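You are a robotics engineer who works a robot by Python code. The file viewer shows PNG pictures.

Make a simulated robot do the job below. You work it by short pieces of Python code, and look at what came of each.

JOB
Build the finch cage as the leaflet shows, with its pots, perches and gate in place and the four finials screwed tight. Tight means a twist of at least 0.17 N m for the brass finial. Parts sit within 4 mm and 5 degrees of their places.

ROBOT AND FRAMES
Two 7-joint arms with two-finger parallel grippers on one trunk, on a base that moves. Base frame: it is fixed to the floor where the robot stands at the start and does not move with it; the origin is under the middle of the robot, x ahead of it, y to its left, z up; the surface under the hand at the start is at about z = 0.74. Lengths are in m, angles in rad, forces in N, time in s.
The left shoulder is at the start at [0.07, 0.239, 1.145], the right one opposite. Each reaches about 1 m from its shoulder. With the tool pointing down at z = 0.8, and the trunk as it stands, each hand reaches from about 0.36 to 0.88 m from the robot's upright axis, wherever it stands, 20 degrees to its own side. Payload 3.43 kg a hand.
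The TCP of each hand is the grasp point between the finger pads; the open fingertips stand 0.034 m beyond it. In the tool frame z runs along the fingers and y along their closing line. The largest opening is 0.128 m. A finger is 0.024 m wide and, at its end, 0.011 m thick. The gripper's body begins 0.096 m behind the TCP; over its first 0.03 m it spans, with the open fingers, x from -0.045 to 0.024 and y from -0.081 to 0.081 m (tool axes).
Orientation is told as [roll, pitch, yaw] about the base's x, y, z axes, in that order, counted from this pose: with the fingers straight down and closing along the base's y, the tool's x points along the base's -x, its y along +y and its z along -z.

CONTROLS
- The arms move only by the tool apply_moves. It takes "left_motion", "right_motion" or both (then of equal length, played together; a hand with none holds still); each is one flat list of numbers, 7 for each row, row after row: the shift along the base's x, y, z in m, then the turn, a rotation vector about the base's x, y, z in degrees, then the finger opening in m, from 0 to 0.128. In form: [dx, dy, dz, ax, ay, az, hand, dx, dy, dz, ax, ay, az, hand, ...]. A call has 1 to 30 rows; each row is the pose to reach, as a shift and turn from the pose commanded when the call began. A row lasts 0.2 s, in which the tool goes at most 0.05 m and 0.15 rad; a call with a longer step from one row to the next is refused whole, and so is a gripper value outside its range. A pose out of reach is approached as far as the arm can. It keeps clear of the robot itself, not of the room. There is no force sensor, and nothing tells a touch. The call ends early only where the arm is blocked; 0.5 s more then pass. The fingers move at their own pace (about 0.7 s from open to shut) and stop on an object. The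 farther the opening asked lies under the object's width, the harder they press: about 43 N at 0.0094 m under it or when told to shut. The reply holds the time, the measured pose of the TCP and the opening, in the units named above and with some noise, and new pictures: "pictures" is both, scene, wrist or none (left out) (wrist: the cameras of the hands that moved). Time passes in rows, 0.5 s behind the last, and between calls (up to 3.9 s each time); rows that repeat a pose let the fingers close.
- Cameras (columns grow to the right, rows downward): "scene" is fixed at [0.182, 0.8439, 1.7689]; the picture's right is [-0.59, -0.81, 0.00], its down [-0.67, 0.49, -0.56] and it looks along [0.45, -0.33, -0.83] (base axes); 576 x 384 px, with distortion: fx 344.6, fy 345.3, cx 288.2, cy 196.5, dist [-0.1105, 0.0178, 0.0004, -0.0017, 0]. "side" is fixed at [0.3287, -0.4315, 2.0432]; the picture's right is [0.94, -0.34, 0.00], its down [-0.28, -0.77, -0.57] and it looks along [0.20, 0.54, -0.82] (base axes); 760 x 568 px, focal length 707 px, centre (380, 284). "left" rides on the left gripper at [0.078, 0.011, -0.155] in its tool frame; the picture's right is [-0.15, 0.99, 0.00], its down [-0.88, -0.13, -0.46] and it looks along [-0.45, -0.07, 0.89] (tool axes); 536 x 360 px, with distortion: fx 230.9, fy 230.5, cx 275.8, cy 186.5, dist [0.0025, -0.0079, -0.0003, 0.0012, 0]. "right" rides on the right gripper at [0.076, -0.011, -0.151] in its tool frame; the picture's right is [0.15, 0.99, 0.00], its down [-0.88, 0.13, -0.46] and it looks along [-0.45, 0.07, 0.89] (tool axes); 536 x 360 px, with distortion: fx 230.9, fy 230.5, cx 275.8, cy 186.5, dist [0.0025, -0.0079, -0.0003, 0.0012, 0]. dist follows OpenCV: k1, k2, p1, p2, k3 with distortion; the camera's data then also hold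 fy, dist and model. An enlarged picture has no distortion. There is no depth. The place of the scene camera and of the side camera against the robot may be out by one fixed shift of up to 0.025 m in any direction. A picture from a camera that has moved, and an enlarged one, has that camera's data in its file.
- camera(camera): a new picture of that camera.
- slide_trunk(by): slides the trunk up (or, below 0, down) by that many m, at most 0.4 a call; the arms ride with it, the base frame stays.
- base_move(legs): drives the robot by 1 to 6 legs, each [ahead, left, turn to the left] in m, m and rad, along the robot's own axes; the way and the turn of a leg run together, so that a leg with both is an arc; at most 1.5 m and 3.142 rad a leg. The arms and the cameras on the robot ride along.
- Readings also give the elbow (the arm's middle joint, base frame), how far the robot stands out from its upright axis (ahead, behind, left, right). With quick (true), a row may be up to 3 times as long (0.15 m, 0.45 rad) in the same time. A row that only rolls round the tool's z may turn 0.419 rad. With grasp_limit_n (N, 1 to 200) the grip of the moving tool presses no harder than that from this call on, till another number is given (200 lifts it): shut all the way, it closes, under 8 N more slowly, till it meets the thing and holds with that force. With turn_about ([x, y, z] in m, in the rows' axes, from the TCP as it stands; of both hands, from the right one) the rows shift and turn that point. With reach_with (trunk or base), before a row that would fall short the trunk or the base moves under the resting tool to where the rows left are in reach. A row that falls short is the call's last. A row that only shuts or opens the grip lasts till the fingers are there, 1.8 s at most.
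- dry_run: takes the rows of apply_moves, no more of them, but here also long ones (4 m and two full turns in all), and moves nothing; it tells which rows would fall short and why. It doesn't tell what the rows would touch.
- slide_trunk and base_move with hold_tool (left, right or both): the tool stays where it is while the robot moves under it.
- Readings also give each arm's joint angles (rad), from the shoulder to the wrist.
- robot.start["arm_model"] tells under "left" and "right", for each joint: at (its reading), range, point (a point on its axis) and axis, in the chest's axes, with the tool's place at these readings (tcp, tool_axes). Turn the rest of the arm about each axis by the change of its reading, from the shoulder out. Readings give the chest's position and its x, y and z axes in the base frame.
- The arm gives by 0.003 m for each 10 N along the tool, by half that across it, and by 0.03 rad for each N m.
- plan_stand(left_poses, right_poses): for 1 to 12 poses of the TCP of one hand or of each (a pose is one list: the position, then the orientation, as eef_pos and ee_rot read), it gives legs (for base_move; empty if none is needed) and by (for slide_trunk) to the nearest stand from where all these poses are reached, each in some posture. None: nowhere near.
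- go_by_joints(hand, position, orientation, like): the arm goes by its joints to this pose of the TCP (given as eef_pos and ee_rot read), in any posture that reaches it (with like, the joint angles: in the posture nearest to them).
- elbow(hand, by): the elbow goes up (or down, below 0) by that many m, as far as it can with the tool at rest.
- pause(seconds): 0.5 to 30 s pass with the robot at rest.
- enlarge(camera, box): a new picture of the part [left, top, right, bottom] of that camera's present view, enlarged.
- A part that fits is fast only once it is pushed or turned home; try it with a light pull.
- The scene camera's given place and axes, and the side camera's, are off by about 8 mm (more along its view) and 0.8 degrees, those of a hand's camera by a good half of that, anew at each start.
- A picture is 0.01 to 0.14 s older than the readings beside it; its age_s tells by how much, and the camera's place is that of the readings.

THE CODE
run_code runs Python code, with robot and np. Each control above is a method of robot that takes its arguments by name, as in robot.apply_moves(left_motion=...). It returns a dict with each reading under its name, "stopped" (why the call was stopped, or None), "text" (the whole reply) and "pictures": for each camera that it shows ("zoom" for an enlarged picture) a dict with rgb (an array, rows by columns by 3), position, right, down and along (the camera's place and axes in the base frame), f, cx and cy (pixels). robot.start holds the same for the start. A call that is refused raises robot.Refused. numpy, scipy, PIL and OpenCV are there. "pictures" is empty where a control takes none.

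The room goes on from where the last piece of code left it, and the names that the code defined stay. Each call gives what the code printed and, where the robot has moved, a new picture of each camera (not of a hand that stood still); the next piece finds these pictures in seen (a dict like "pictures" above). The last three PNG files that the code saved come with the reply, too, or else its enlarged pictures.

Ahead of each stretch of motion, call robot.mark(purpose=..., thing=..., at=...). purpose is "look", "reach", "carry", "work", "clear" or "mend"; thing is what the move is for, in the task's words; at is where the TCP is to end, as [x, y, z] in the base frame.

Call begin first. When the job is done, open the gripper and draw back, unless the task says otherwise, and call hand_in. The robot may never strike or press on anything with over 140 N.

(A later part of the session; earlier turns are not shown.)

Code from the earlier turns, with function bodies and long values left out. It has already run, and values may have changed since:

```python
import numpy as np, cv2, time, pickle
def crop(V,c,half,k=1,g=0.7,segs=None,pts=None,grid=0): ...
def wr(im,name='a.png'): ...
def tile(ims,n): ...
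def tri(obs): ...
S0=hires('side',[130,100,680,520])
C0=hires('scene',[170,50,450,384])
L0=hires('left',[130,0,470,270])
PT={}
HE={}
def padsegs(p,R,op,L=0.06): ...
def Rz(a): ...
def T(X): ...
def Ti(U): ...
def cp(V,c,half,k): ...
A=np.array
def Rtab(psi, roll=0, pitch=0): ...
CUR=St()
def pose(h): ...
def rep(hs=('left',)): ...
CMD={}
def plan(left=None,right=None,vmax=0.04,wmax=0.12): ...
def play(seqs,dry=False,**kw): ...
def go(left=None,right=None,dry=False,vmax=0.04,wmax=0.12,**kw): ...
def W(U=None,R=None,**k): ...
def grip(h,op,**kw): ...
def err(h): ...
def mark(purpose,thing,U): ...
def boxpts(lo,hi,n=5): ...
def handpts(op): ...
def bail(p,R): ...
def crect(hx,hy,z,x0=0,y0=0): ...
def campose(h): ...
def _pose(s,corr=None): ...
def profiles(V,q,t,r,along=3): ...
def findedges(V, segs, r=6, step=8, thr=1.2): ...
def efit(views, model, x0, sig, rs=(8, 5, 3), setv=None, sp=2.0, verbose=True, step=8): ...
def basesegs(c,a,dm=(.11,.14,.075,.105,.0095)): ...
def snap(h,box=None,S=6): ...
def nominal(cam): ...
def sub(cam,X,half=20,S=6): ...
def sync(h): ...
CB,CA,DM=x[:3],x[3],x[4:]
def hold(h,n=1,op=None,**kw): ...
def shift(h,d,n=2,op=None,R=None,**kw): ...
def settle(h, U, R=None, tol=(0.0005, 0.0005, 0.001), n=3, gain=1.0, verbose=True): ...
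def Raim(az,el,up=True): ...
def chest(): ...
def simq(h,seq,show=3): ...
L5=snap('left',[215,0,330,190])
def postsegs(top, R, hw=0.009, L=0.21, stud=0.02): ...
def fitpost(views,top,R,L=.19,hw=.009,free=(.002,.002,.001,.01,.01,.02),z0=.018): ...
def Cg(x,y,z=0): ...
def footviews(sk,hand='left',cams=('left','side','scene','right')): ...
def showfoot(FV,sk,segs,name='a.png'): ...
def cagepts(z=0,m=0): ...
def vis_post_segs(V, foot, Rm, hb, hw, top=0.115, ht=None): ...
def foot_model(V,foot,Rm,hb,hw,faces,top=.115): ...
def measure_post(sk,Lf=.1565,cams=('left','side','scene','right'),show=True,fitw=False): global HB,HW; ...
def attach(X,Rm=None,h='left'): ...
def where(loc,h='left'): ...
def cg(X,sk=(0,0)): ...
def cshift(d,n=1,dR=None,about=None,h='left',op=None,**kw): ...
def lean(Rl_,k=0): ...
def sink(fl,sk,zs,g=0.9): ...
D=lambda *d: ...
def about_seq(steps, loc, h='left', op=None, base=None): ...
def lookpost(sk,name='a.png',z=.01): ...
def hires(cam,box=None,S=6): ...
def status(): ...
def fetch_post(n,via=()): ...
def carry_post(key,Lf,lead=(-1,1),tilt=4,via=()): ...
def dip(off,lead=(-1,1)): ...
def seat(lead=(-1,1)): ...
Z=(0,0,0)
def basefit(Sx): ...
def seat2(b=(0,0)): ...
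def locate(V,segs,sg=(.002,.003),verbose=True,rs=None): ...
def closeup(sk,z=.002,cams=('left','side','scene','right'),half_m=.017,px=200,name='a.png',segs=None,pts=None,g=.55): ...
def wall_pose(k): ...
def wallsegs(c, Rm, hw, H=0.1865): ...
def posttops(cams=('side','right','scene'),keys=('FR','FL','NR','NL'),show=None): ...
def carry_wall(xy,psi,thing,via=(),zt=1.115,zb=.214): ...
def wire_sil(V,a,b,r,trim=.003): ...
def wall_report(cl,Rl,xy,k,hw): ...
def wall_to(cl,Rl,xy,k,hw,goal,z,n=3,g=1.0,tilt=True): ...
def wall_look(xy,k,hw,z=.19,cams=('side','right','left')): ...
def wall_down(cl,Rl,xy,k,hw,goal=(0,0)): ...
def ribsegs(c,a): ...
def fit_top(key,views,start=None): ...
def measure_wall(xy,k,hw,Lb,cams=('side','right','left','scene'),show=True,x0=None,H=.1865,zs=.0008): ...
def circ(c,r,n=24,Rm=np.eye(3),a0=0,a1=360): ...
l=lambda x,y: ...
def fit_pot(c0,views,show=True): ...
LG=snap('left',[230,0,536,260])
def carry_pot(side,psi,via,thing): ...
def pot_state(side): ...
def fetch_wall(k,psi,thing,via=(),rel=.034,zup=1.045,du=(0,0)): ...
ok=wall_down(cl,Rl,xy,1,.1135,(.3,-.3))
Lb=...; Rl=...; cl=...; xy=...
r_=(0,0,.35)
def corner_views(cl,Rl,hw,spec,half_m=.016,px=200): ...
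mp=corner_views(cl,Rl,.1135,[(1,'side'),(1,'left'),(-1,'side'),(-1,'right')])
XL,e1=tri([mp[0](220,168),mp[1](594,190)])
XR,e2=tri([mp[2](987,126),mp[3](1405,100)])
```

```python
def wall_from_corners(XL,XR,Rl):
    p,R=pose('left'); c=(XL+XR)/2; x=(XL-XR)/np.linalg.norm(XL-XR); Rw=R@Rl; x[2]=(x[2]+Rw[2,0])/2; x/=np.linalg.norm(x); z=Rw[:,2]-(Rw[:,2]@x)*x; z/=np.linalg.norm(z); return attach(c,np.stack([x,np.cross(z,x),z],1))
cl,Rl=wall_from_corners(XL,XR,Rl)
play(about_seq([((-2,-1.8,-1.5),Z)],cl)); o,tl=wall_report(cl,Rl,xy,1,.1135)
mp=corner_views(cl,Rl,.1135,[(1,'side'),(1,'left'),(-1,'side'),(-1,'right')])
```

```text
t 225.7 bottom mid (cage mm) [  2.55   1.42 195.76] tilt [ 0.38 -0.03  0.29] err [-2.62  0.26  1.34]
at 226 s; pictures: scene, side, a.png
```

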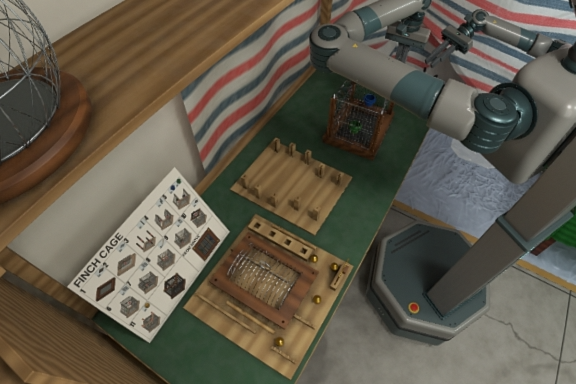

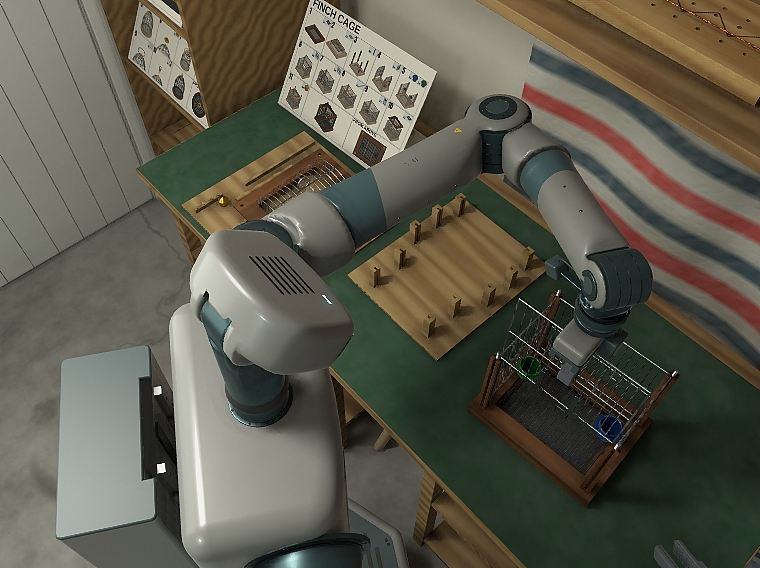

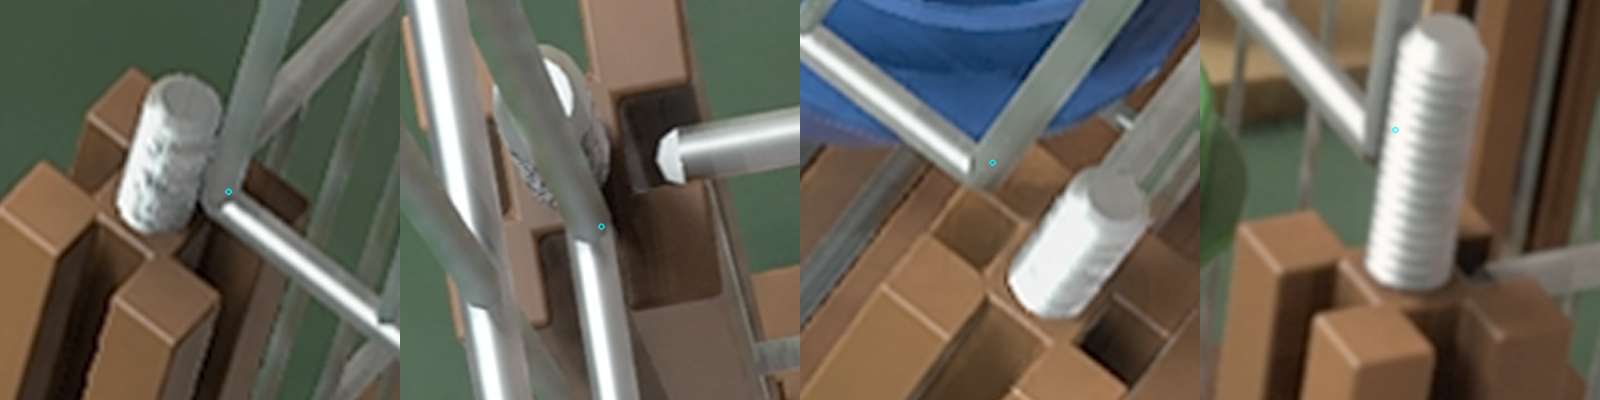

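```python
XL,e1=tri([mp[0](221,196),mp[1](592,228)]); XR,e2=tri([mp[2](979,170),mp[3](1379,145)])
a_,b_=cg(XL,(-.09,.1135))*1000,cg(XR,(-.09,-.1135))*1000; print(a_.round(2),e1,b_.round(2),e2)
cl,Rl=wall_from_corners(XL,XR,Rl); d=(A([.4,0])-(a_+b_)[:2]/2); print(d)
mark('work','front wall',(*T(Cg(*xy))[:2],CB[2]+.002+Lb))
play(about_seq([((*d,-.5),Z),((*d,-3),Z),((*d,-7),Z),((*d,-11),Z)],cl)); o,tl=wall_report(cl,Rl,xy,1,.1135)
wall_look(xy,1,.1135,cams=('side','left'))
```

```text
[  1.37   1.52 196.32] [0.08, 0.08] [  2.41   1.86 193.81] [0.13, 0.13]
[-1.4902 -1.6883]
  t 226.8 bottom mid (cage mm) [ -1.83  -0.35 184.06] tilt [ 0.51 -0.03  0.26] err [-4.81 -0.27  1.34]
at 227 s; pictures: scene, left, side, a.png
```

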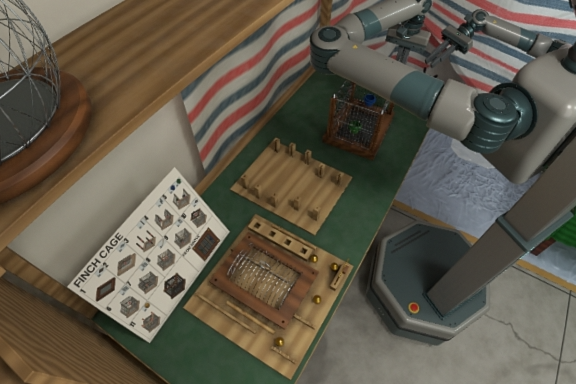

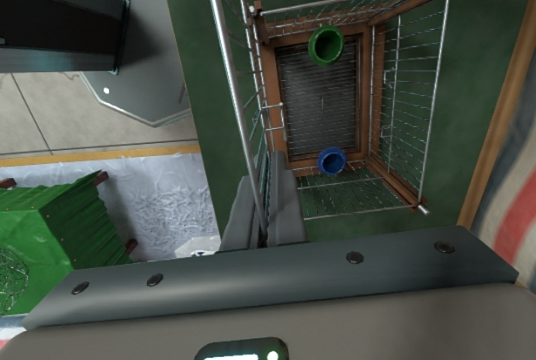

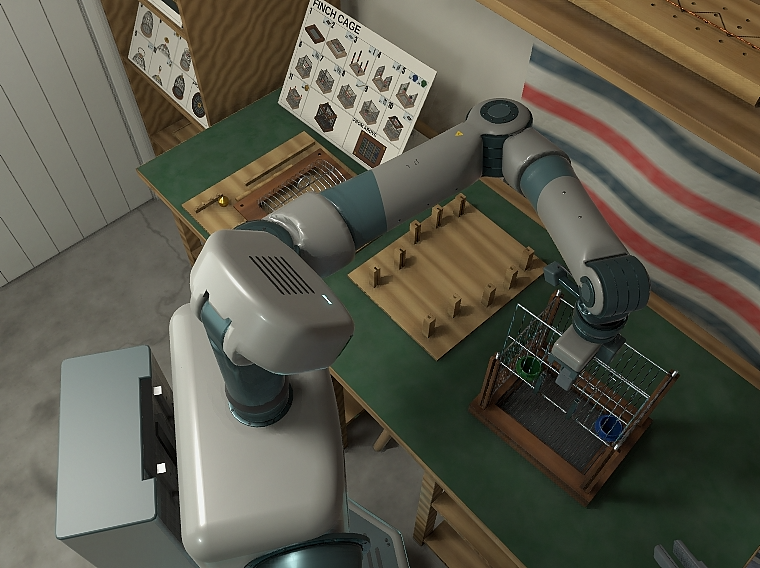

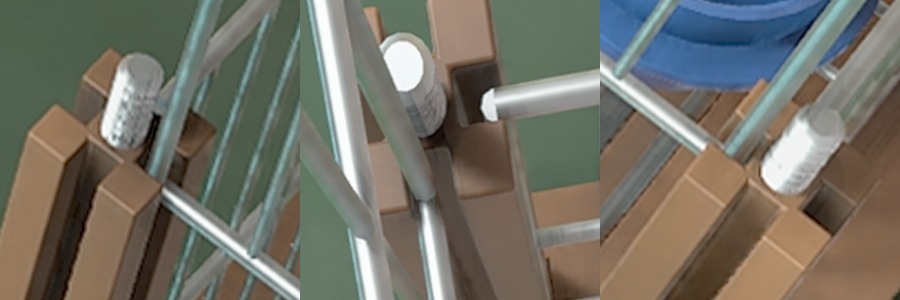

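```python
ok=wall_down(cl,Rl,xy,1,.1135,(.3,0))
def rodfit(views,a,b,r=.0055,sig=.002):
    t=(b-a)/np.linalg.norm(b-a); n=np.cross([0,0,1],t)
    def ends(x): return a+n*x[0]+[0,0,x[2]],b+n*x[1]+[0,0,x[2]]
    x,sd=efit(views,lambda x,V:wire_sil(V,*ends(x),x[3],.004),[0,0,0,r],[sig,sig,.0007,.0005],rs=(8,5,3)); print(T(ends(x)[0]),T(ends(x)[1]),x[3]); return ends(x),x[3]
P1,r1=rodfit([S0,L5],Ti([.673,.2496,.7523]),Ti([.843,.2516,.7523]))
P2,r2=rodfit([LG,C0,L0],Ti([.646,.5445,.7523]),Ti([.814,.543,.7523]))
blk=[(Ti([.676,.2645,.766]),Ti([.905,.2655,.766])),(Ti([.676,.2645,.747]),Ti([.905,.2655,.747]))]
h,w=L5.img.shape[:2]
ims=[crop(L5,L5.proj(Ti([.80,.255,.755]))[0],(150,250),1.5,segs=blk+wire_sil(L5,*P1,r1)),crop(S0,S0.proj(Ti([.70,.255,.755]))[0],(100,100),3.75,segs=blk+wire_sil(S0,*P1,r1))]
wr(np.hstack(ims),'a.png')
roofe=[(PT['c1'],PT['c3'])]; print(T(PT['c1']),T(PT['c3']))
wr(crop(LG,LG.proj(Ti([.73,.54,.755]))[0],(720,300),1,segs=roofe+wire_sil(LG,*P2,r2)),'b.png')
```

```text
t 228.9 bottom mid (cage mm) [  0.28  -0.37 100.54] tilt [-0.35 -0.03  0.2 ] err [-4.04  0.59  1.89]
  t 230.5 bottom mid (cage mm) [-1.16 -1.42 11.96] tilt [ 0.34 -0.31  0.15] err [-5.9  -1.73  1.84]
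  t 231.3 bottom mid (cage mm) [ 0.67 -1.57  1.06] tilt [ 0.22 -0.2   0.09] err [-5.07 -2.92  3.39]
  efit n,med|e|,inl: [('side', 96, 0.23, 0.97), ('left', 80, 0.32, 0.95)]
[0.673  0.2489 0.7536] [0.843  0.2503 0.7536] 0.00590427908847496
  efit n,med|e|,inl: [('left', 100, 1.03, 0.48), ('scene', 80, 0.4, 0.89), ('left', 105, 0.37, 0.77)]
[0.646  0.5444 0.7535] [0.814  0.544  0.7535] 0.005598416435483304
[0.6208 0.5225 0.7708] [0.8896 0.5263 0.7792]
at 231 s; pictures: scene, left, side, a.png, b.png
```

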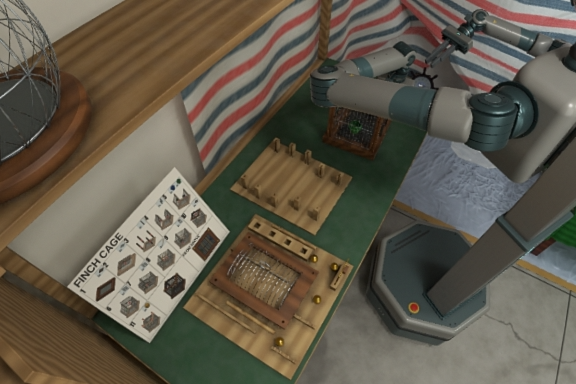

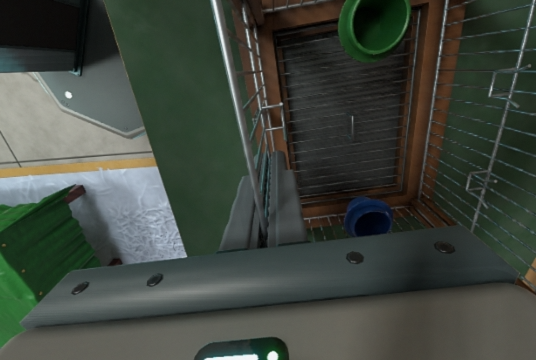

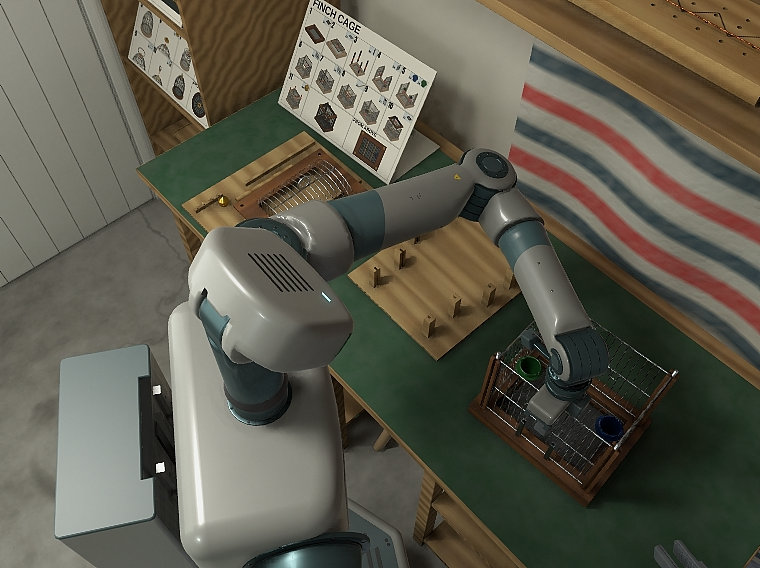

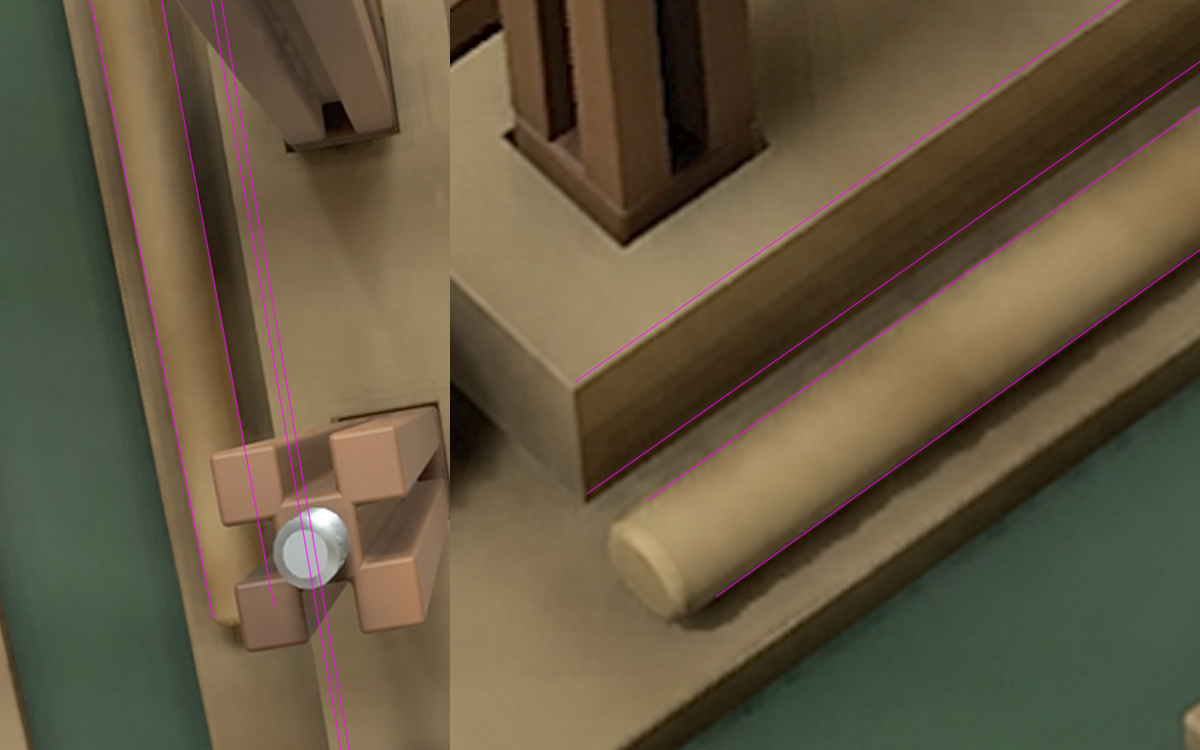

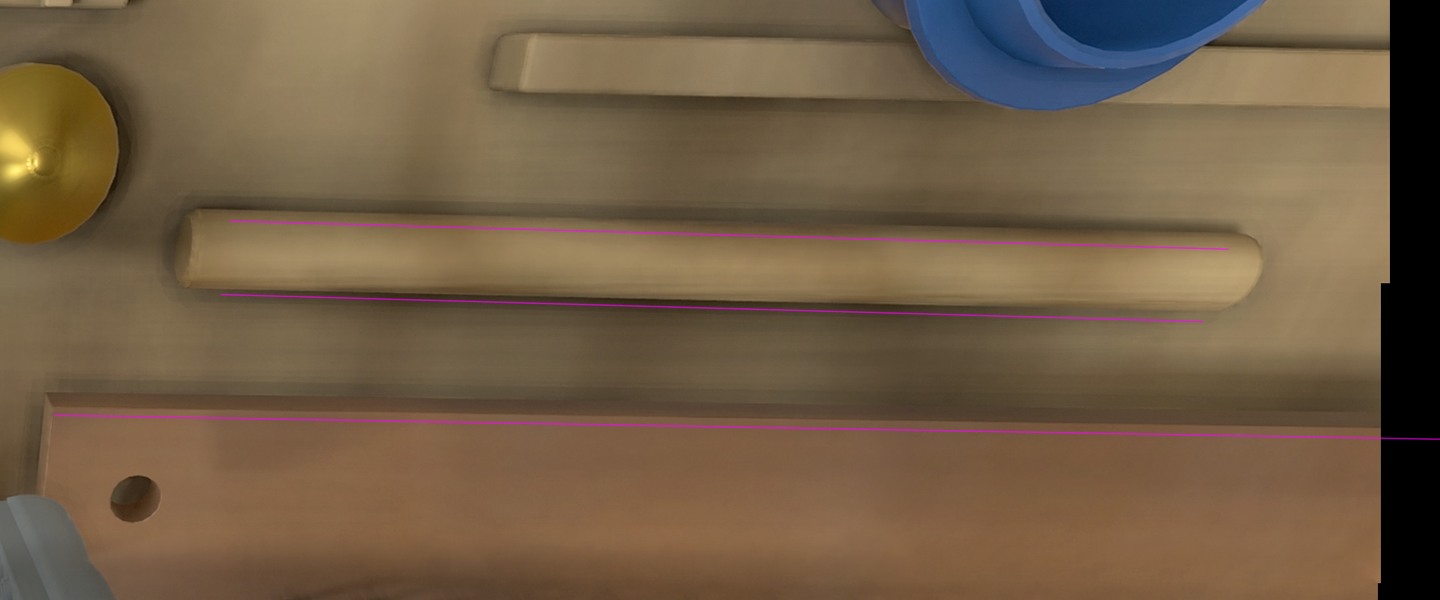

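```python
u=T(CMD['left'][0]); g=T((P1[0]+P1[1])/2)
mark('clear','front wall',(u[0],u[1],1.04)); pc,Rc=CMD['left']; play({'left':[(pc+[0,0,.0015],Rc,.02)]*2})
mark('reach','perch',(g[0],g[1],.793))
go(left=[W((u[0],u[1],u[2]+.04),v=.03,r=.01),W((u[0],u[1],1.04),r=.02,v=.04),W((.77,-.1,1.03),Rtab(-50),op=.01,r=.08),W((g[0]+.002,g[1]+.001,.88),Rtab(.45),op=0,r=.04),W((g[0]+.002,g[1]+.001,.803),v=.025)],vmax=.047,wmax=.14); rep()
def rod_rel(a,b,box=(200,0,350,200),show=True,extra=()):
    V=snap('left',list(box)); p,R=pose('left'); t=(b-a)/np.linalg.norm(b-a); n=np.cross([0,0,1],t); m=a+t*.068
    ends=lambda x:(a+n*x[0],b+n*x[1])
    def model(x,V): e=ends(x); return wire_sil(V,e[0],e[0]+(e[1]-e[0])*.42,.006,.003)
    best=None
    for s0 in (-.003,0,.003):
        x,sd=efit([V],lambda x,V:model([x[0]+s0-x[1],x[0]+s0+x[1]],V),[0,0],[.003,.002],rs=(12,6,3),verbose=False); x=A([x[0]+s0-x[1],x[0]+s0+x[1]])
        sc=np.minimum(findedges(V,model(x,V),2)[4],5).sum()
        if best is None or sc>best[0]: best=(sc,x)
    e=ends(best[1]); c=(e[0]+e[1])/2; print('perch',T(e[0]),T(e[1]),'mid-TCP',(T(c-p)*1000).round(2))
    if show: wr(crop(V,V.proj(c-t*.04)[0],(330,400),.9,segs=wire_sil(V,*e,.006,0)+padsegs(p,R,V.op)+list(extra)))
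    return e
e1=rod_rel(*P1,extra=blk[:1])
```

```text
left t=237.5 T [0.7571 0.2529 0.8042] rpy [0.23 0.11 0.27] op 0.0001 q [1.105, 1.766, -1.871, 1.965, 1.318, -0.846, 0.808] elb [0.561 0.405 1.271] chest z 1.2563
perch [0.673  0.2495 0.7536] [0.843  0.2513 0.7536] mid-TCP [  0.91  -2.54 -50.58]
at 238 s; pictures: scene, left, side, a.png
```

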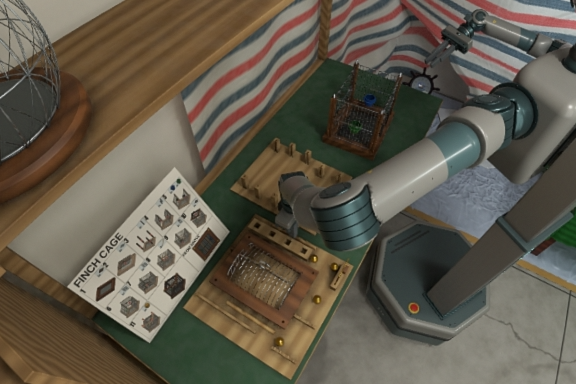

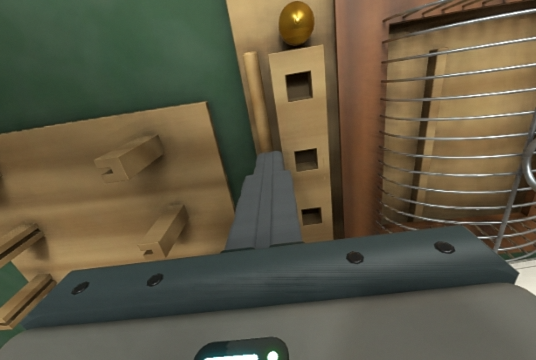

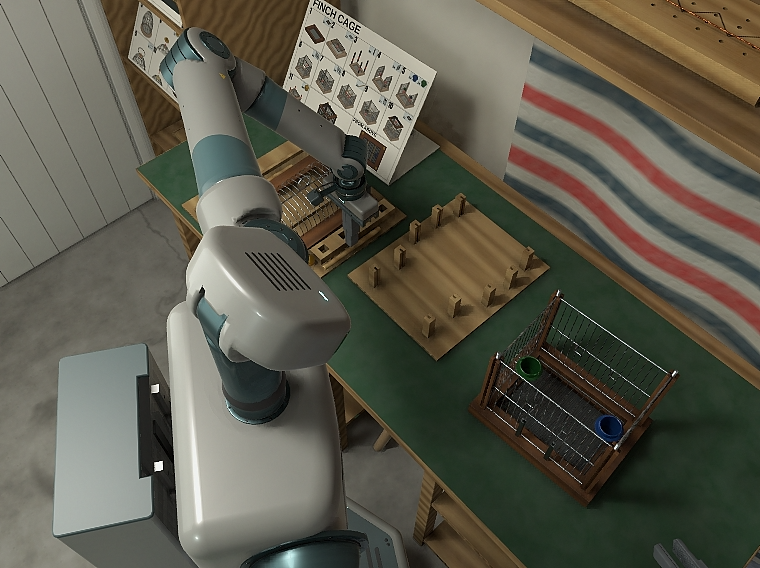

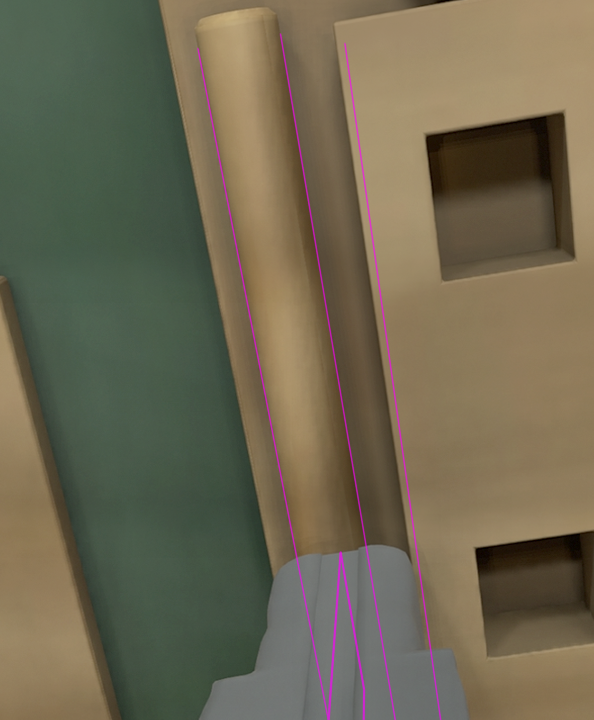

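```python
mark('work','perch',(g[0],g[1]-.009,.793))
def tseq(steps,h='left'):
    pc,Rc=CMD[h]; return {h:[(pc+Ti(A(d,float)/1000),Rc,CUR.op[h] if o is None else o) for d,o in steps]}
play(tseq([((.5,-1.8,-3),0),((.5,-1.8,-8),0),((.5,-1.8,-12.3),0)])); rep(); print(err('left'))
play(tseq([((0,-3,0),0),((0,-6,0),0),((0,-9,0),0)])); rep(); print(err('left'))
e2=rod_rel(e1[0]-Ti([0,.004,0]),e1[1]-Ti([0,.004,0]),extra=blk[:1])
```

```text
left t=238.5 T [0.7567 0.2473 0.7938] rpy [0.4  0.06 0.22] op 0.0001 q [1.091, 1.74, -1.887, 1.955, 1.297, -0.82, 0.836] elb [0.573 0.402 1.27 ] chest z 1.2579
(array([-3.8 , -1.55,  3.1 ]), array([ 0.4 ,  0.06, -0.23]))
left t=239.6 T [0.7564 0.2402 0.7927] rpy [0.29 0.   0.33] op 0.0001 q [1.091, 1.731, -1.881, 1.969, 1.279, -0.829, 0.866] elb [0.575 0.399 1.264] chest z 1.2578
(array([-4.08,  0.43,  2.  ]), array([ 0.29,  0.  , -0.12]))
perch [0.673  0.2442 0.7536] [0.843  0.2451 0.7536] mid-TCP [  1.59   4.42 -39.08]
at 240 s; pictures: scene, left, side, a.png
```

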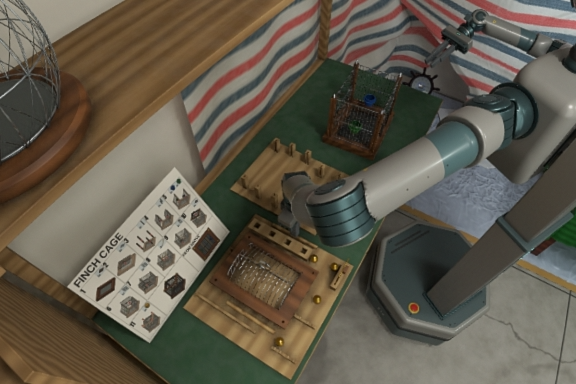

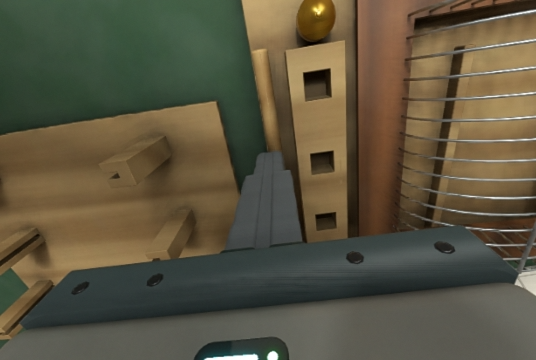

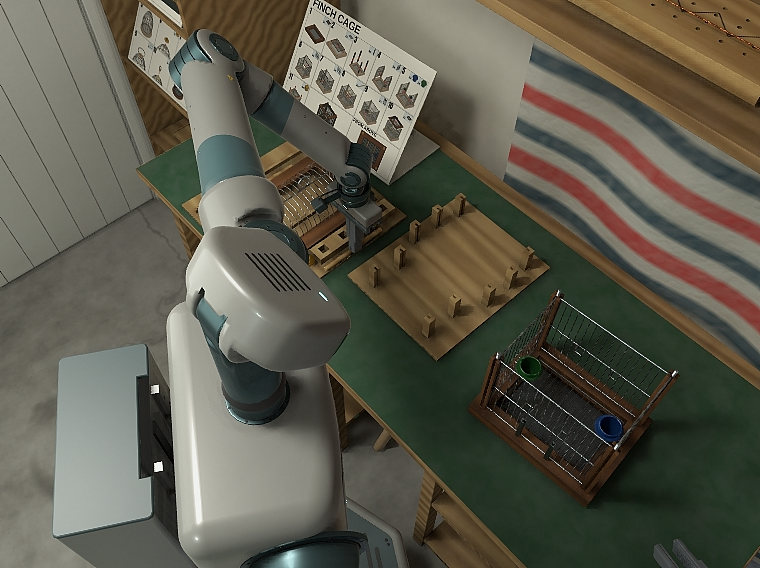

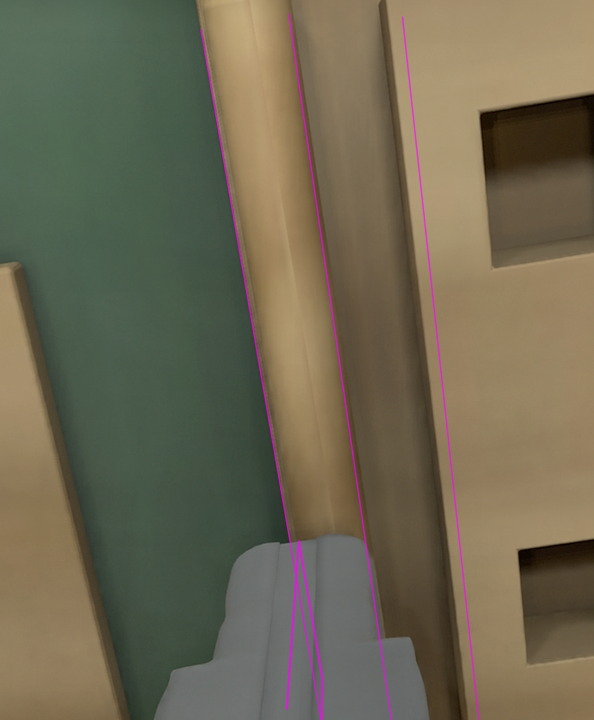

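```python
play(tseq([((0,-3,0),0),((0,-3,3),0),((0,-3,5),0)]))
e2=rod_rel(e2[0]-Ti([0,.001,0]),e2[1]-Ti([0,.001,0]),show=False); p,R=pose('left'); dv=T((e2[0]+e2[1])/2-p)[1]*1000
mark('reach','perch',(g[0],T(e2[0])[1],.7845))
play(tseq([((1,(dv-1.2)/2,0),.017),((2,dv-1.2,-1),.017),((2,dv-1.2,-1),.017)])); rep()
e2=rod_rel(*e2,extra=[])
```

```text
perch [0.673  0.2426 0.7536] [0.843  0.2442 0.7536] mid-TCP [  1.51   6.63 -41.78]
left t=241.5 T [0.7597 0.242  0.795 ] rpy [-0.   -0.06  0.16] op 0.0168 q [1.089, 1.738, -1.874, 1.962, 1.299, -0.822, 0.841] elb [0.573 0.403 1.268] chest z 1.257
perch [0.673  0.2433 0.7536] [0.843  0.2448 0.7536] mid-TCP [ -1.64   2.03 -41.38]
at 242 s; pictures: scene, left, side, a.png
```

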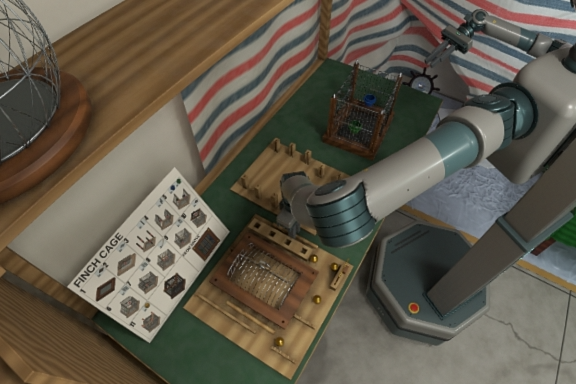

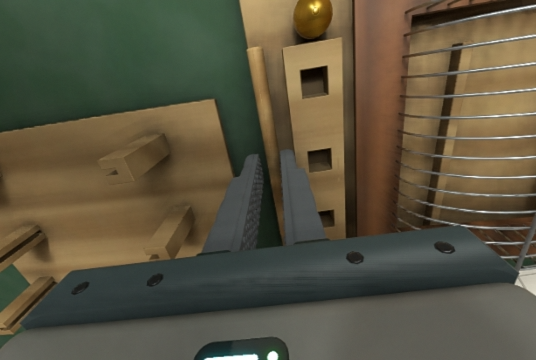

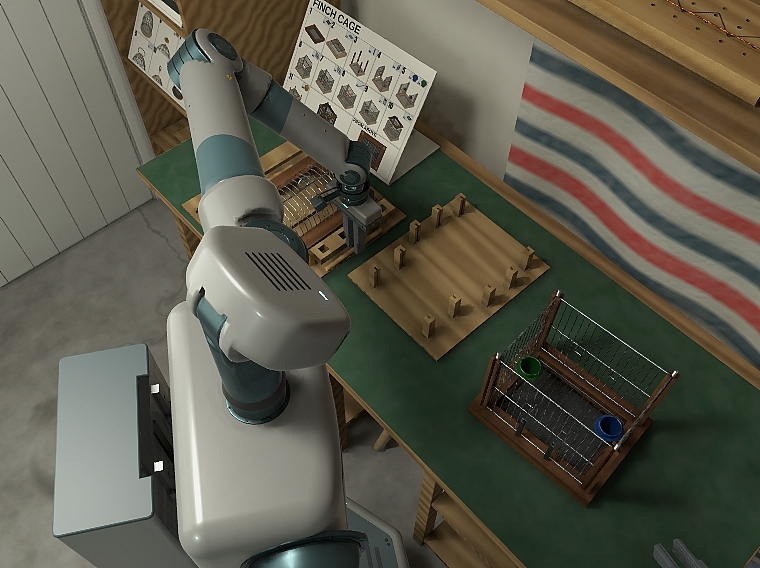

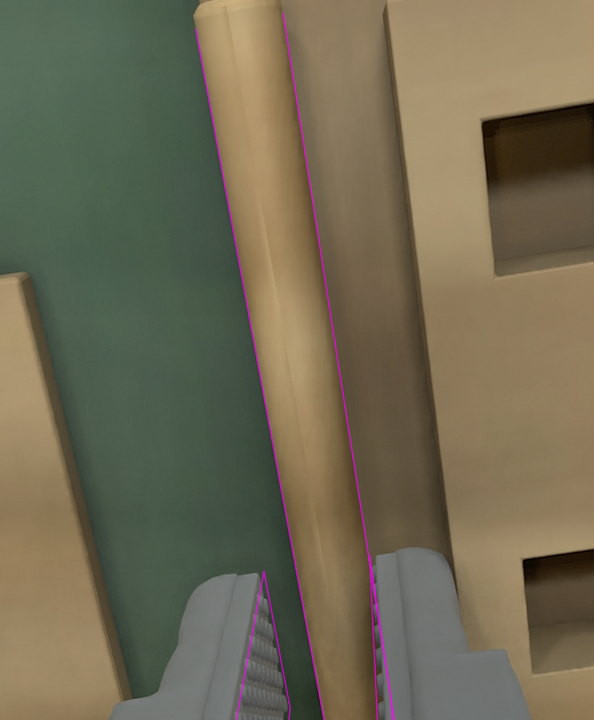

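```python
play(tseq([((-.5,.6,-4),.017),((-1,.6,-8),.017),((-1,.6,-11.3),.017)])); rep(); print(err('left'))
if pose('left')[0][2]<.787:
    grip('left',0,grasp_limit_n=30); rep()
e2=rod_rel(*e2,extra=[])
```

```text
left t=242.5 T [0.7583 0.2425 0.785 ] rpy [-0.   -0.06  0.16] op 0.0168 q [1.075, 1.721, -1.892, 1.944, 1.288, -0.792, 0.853] elb [0.578 0.397 1.264] chest z 1.257
(array([-3.18, -0.34,  1.6 ]), array([ 0.  , -0.06, -0.29]))
left t=243.7 T [0.7582 0.2423 0.7846] rpy [-0.17  0.    0.27] op 0.0107 q [1.073, 1.719, -1.892, 1.943, 1.292, -0.792, 0.848] elb [0.579 0.396 1.263] chest z 1.257
perch [0.673  0.242  0.7536] [0.843  0.2424 0.7536] mid-TCP [ -0.12  -0.15 -30.98]
at 244 s; pictures: scene, left, side, a.png
```

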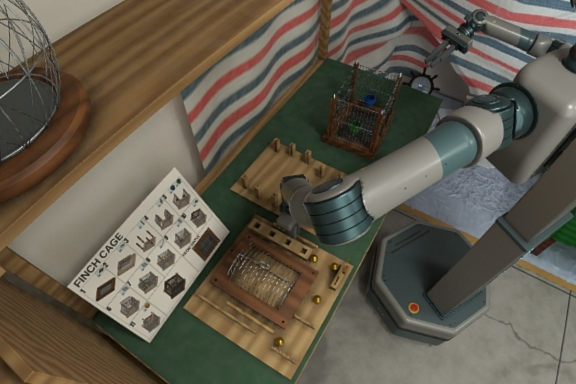

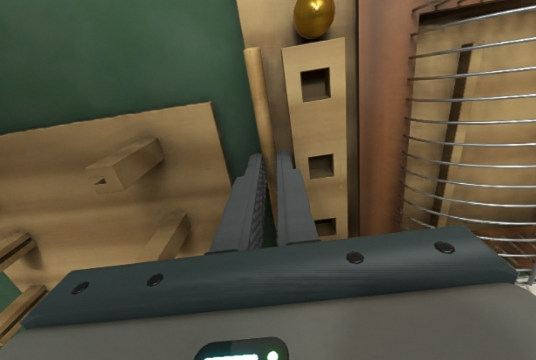

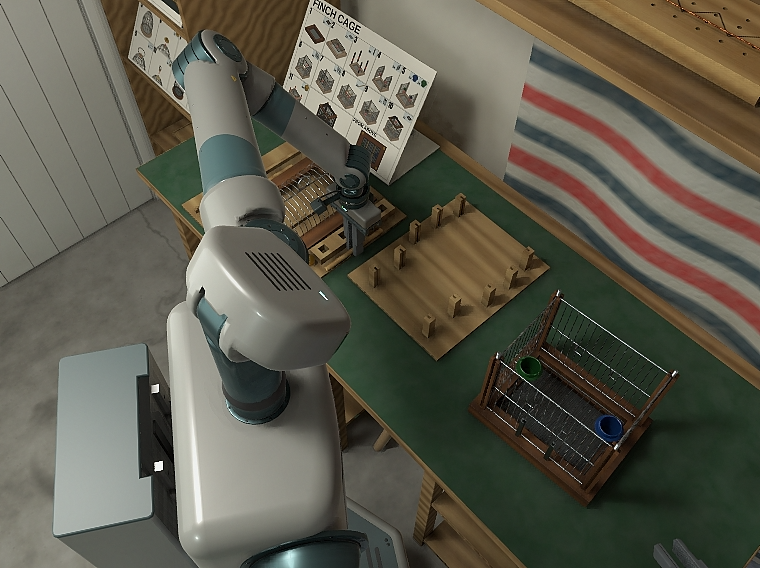

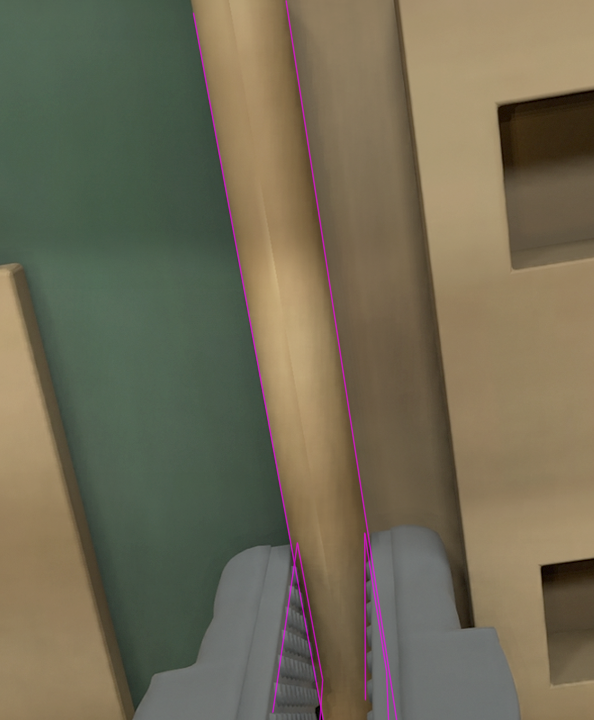

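```python
import inspect
print(rep())
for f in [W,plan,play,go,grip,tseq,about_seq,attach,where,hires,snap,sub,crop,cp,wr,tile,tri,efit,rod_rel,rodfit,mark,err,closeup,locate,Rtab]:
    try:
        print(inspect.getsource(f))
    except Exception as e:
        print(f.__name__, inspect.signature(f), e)
```

```text
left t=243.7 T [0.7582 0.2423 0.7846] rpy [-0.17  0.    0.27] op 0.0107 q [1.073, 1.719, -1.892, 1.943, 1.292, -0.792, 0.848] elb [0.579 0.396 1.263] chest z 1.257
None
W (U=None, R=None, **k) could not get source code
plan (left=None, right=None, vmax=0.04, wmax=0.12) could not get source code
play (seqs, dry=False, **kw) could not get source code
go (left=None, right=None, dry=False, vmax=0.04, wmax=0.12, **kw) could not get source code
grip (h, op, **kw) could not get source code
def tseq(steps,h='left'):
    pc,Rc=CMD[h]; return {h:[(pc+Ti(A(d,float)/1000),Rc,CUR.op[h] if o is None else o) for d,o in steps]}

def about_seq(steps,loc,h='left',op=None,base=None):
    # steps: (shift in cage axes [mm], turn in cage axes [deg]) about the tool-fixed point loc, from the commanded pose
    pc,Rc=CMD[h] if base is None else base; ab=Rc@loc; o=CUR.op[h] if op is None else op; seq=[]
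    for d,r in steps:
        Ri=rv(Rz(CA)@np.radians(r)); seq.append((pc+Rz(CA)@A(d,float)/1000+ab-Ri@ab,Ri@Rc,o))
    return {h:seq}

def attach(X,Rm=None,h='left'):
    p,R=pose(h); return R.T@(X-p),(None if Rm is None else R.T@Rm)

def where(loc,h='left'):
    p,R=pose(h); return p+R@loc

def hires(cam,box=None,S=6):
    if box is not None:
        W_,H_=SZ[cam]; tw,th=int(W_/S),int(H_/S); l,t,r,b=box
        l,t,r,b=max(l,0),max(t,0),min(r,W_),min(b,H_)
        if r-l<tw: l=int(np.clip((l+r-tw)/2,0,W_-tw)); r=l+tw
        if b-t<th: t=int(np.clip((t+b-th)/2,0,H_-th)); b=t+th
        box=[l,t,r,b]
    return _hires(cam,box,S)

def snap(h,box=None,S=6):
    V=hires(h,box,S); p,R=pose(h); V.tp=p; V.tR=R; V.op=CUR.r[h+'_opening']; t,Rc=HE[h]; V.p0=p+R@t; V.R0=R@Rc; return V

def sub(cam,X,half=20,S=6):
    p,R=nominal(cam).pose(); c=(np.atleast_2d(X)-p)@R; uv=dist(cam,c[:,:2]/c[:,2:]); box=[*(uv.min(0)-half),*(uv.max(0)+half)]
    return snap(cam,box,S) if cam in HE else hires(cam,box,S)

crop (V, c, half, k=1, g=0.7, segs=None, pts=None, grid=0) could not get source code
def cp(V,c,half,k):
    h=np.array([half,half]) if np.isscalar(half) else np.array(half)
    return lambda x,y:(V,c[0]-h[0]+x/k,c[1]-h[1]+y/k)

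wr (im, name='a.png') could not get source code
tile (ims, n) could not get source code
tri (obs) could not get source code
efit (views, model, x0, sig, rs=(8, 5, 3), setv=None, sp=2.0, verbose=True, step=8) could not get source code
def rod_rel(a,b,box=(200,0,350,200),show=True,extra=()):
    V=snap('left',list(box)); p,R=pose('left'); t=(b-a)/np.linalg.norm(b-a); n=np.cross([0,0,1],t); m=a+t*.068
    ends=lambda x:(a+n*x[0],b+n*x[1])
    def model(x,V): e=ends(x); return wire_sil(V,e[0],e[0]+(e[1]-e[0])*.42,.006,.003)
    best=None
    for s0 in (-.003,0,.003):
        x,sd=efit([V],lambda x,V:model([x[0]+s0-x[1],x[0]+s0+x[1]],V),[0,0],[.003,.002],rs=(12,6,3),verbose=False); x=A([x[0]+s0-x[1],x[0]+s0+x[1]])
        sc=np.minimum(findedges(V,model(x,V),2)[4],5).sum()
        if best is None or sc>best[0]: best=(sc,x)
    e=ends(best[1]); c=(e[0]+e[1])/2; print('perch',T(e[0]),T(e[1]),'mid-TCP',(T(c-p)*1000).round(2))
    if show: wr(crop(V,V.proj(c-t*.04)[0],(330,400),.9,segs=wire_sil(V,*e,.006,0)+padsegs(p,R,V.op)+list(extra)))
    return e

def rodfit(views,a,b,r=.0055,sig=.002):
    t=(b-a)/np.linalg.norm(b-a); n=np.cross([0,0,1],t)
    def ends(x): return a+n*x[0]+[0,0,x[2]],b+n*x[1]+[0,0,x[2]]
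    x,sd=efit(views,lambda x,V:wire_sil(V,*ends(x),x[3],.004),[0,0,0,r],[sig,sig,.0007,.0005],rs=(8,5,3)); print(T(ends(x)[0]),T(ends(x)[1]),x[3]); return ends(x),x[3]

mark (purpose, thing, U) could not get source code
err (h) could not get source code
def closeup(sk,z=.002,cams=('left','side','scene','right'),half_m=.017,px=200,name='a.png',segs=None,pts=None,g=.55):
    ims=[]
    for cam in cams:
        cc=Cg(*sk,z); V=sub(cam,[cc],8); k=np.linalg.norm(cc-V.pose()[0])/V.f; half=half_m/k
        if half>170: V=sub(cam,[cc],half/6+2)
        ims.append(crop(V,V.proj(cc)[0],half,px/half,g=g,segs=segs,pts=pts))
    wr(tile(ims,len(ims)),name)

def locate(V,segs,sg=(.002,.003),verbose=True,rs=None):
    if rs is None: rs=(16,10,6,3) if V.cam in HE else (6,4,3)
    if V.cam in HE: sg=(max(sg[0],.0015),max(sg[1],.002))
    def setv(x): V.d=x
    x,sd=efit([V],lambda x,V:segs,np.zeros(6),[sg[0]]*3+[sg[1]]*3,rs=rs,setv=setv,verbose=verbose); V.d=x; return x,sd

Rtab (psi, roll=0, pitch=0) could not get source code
at 244 s; pictures: none, as the robot has not moved
```

```python
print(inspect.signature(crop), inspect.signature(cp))
r=robot.camera(camera='side'); wr(r['pictures']['side']['rgb'],'a.png')
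V=sub('side',[Cg(x,y,z) for x in(-.1,.1) for y in (-.13,.13) for z in (0,.21)],10)
print(V.img.shape)
wr(crop(V,V.proj(Cg(0,0,.1))[0],(V.img.shape[1]/2,V.img.shape[0]/2),1.0),'b.png')
V=snap('left')
print(V.img.shape)
wr(cv2.resize(V.img,None,fx=.4,fy=.4,interpolation=cv2.INTER_AREA),'c.png')
```

```text
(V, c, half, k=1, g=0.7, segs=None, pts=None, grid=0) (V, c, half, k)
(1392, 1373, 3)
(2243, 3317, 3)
at 244 s; pictures: a.png, b.png, c.png
```

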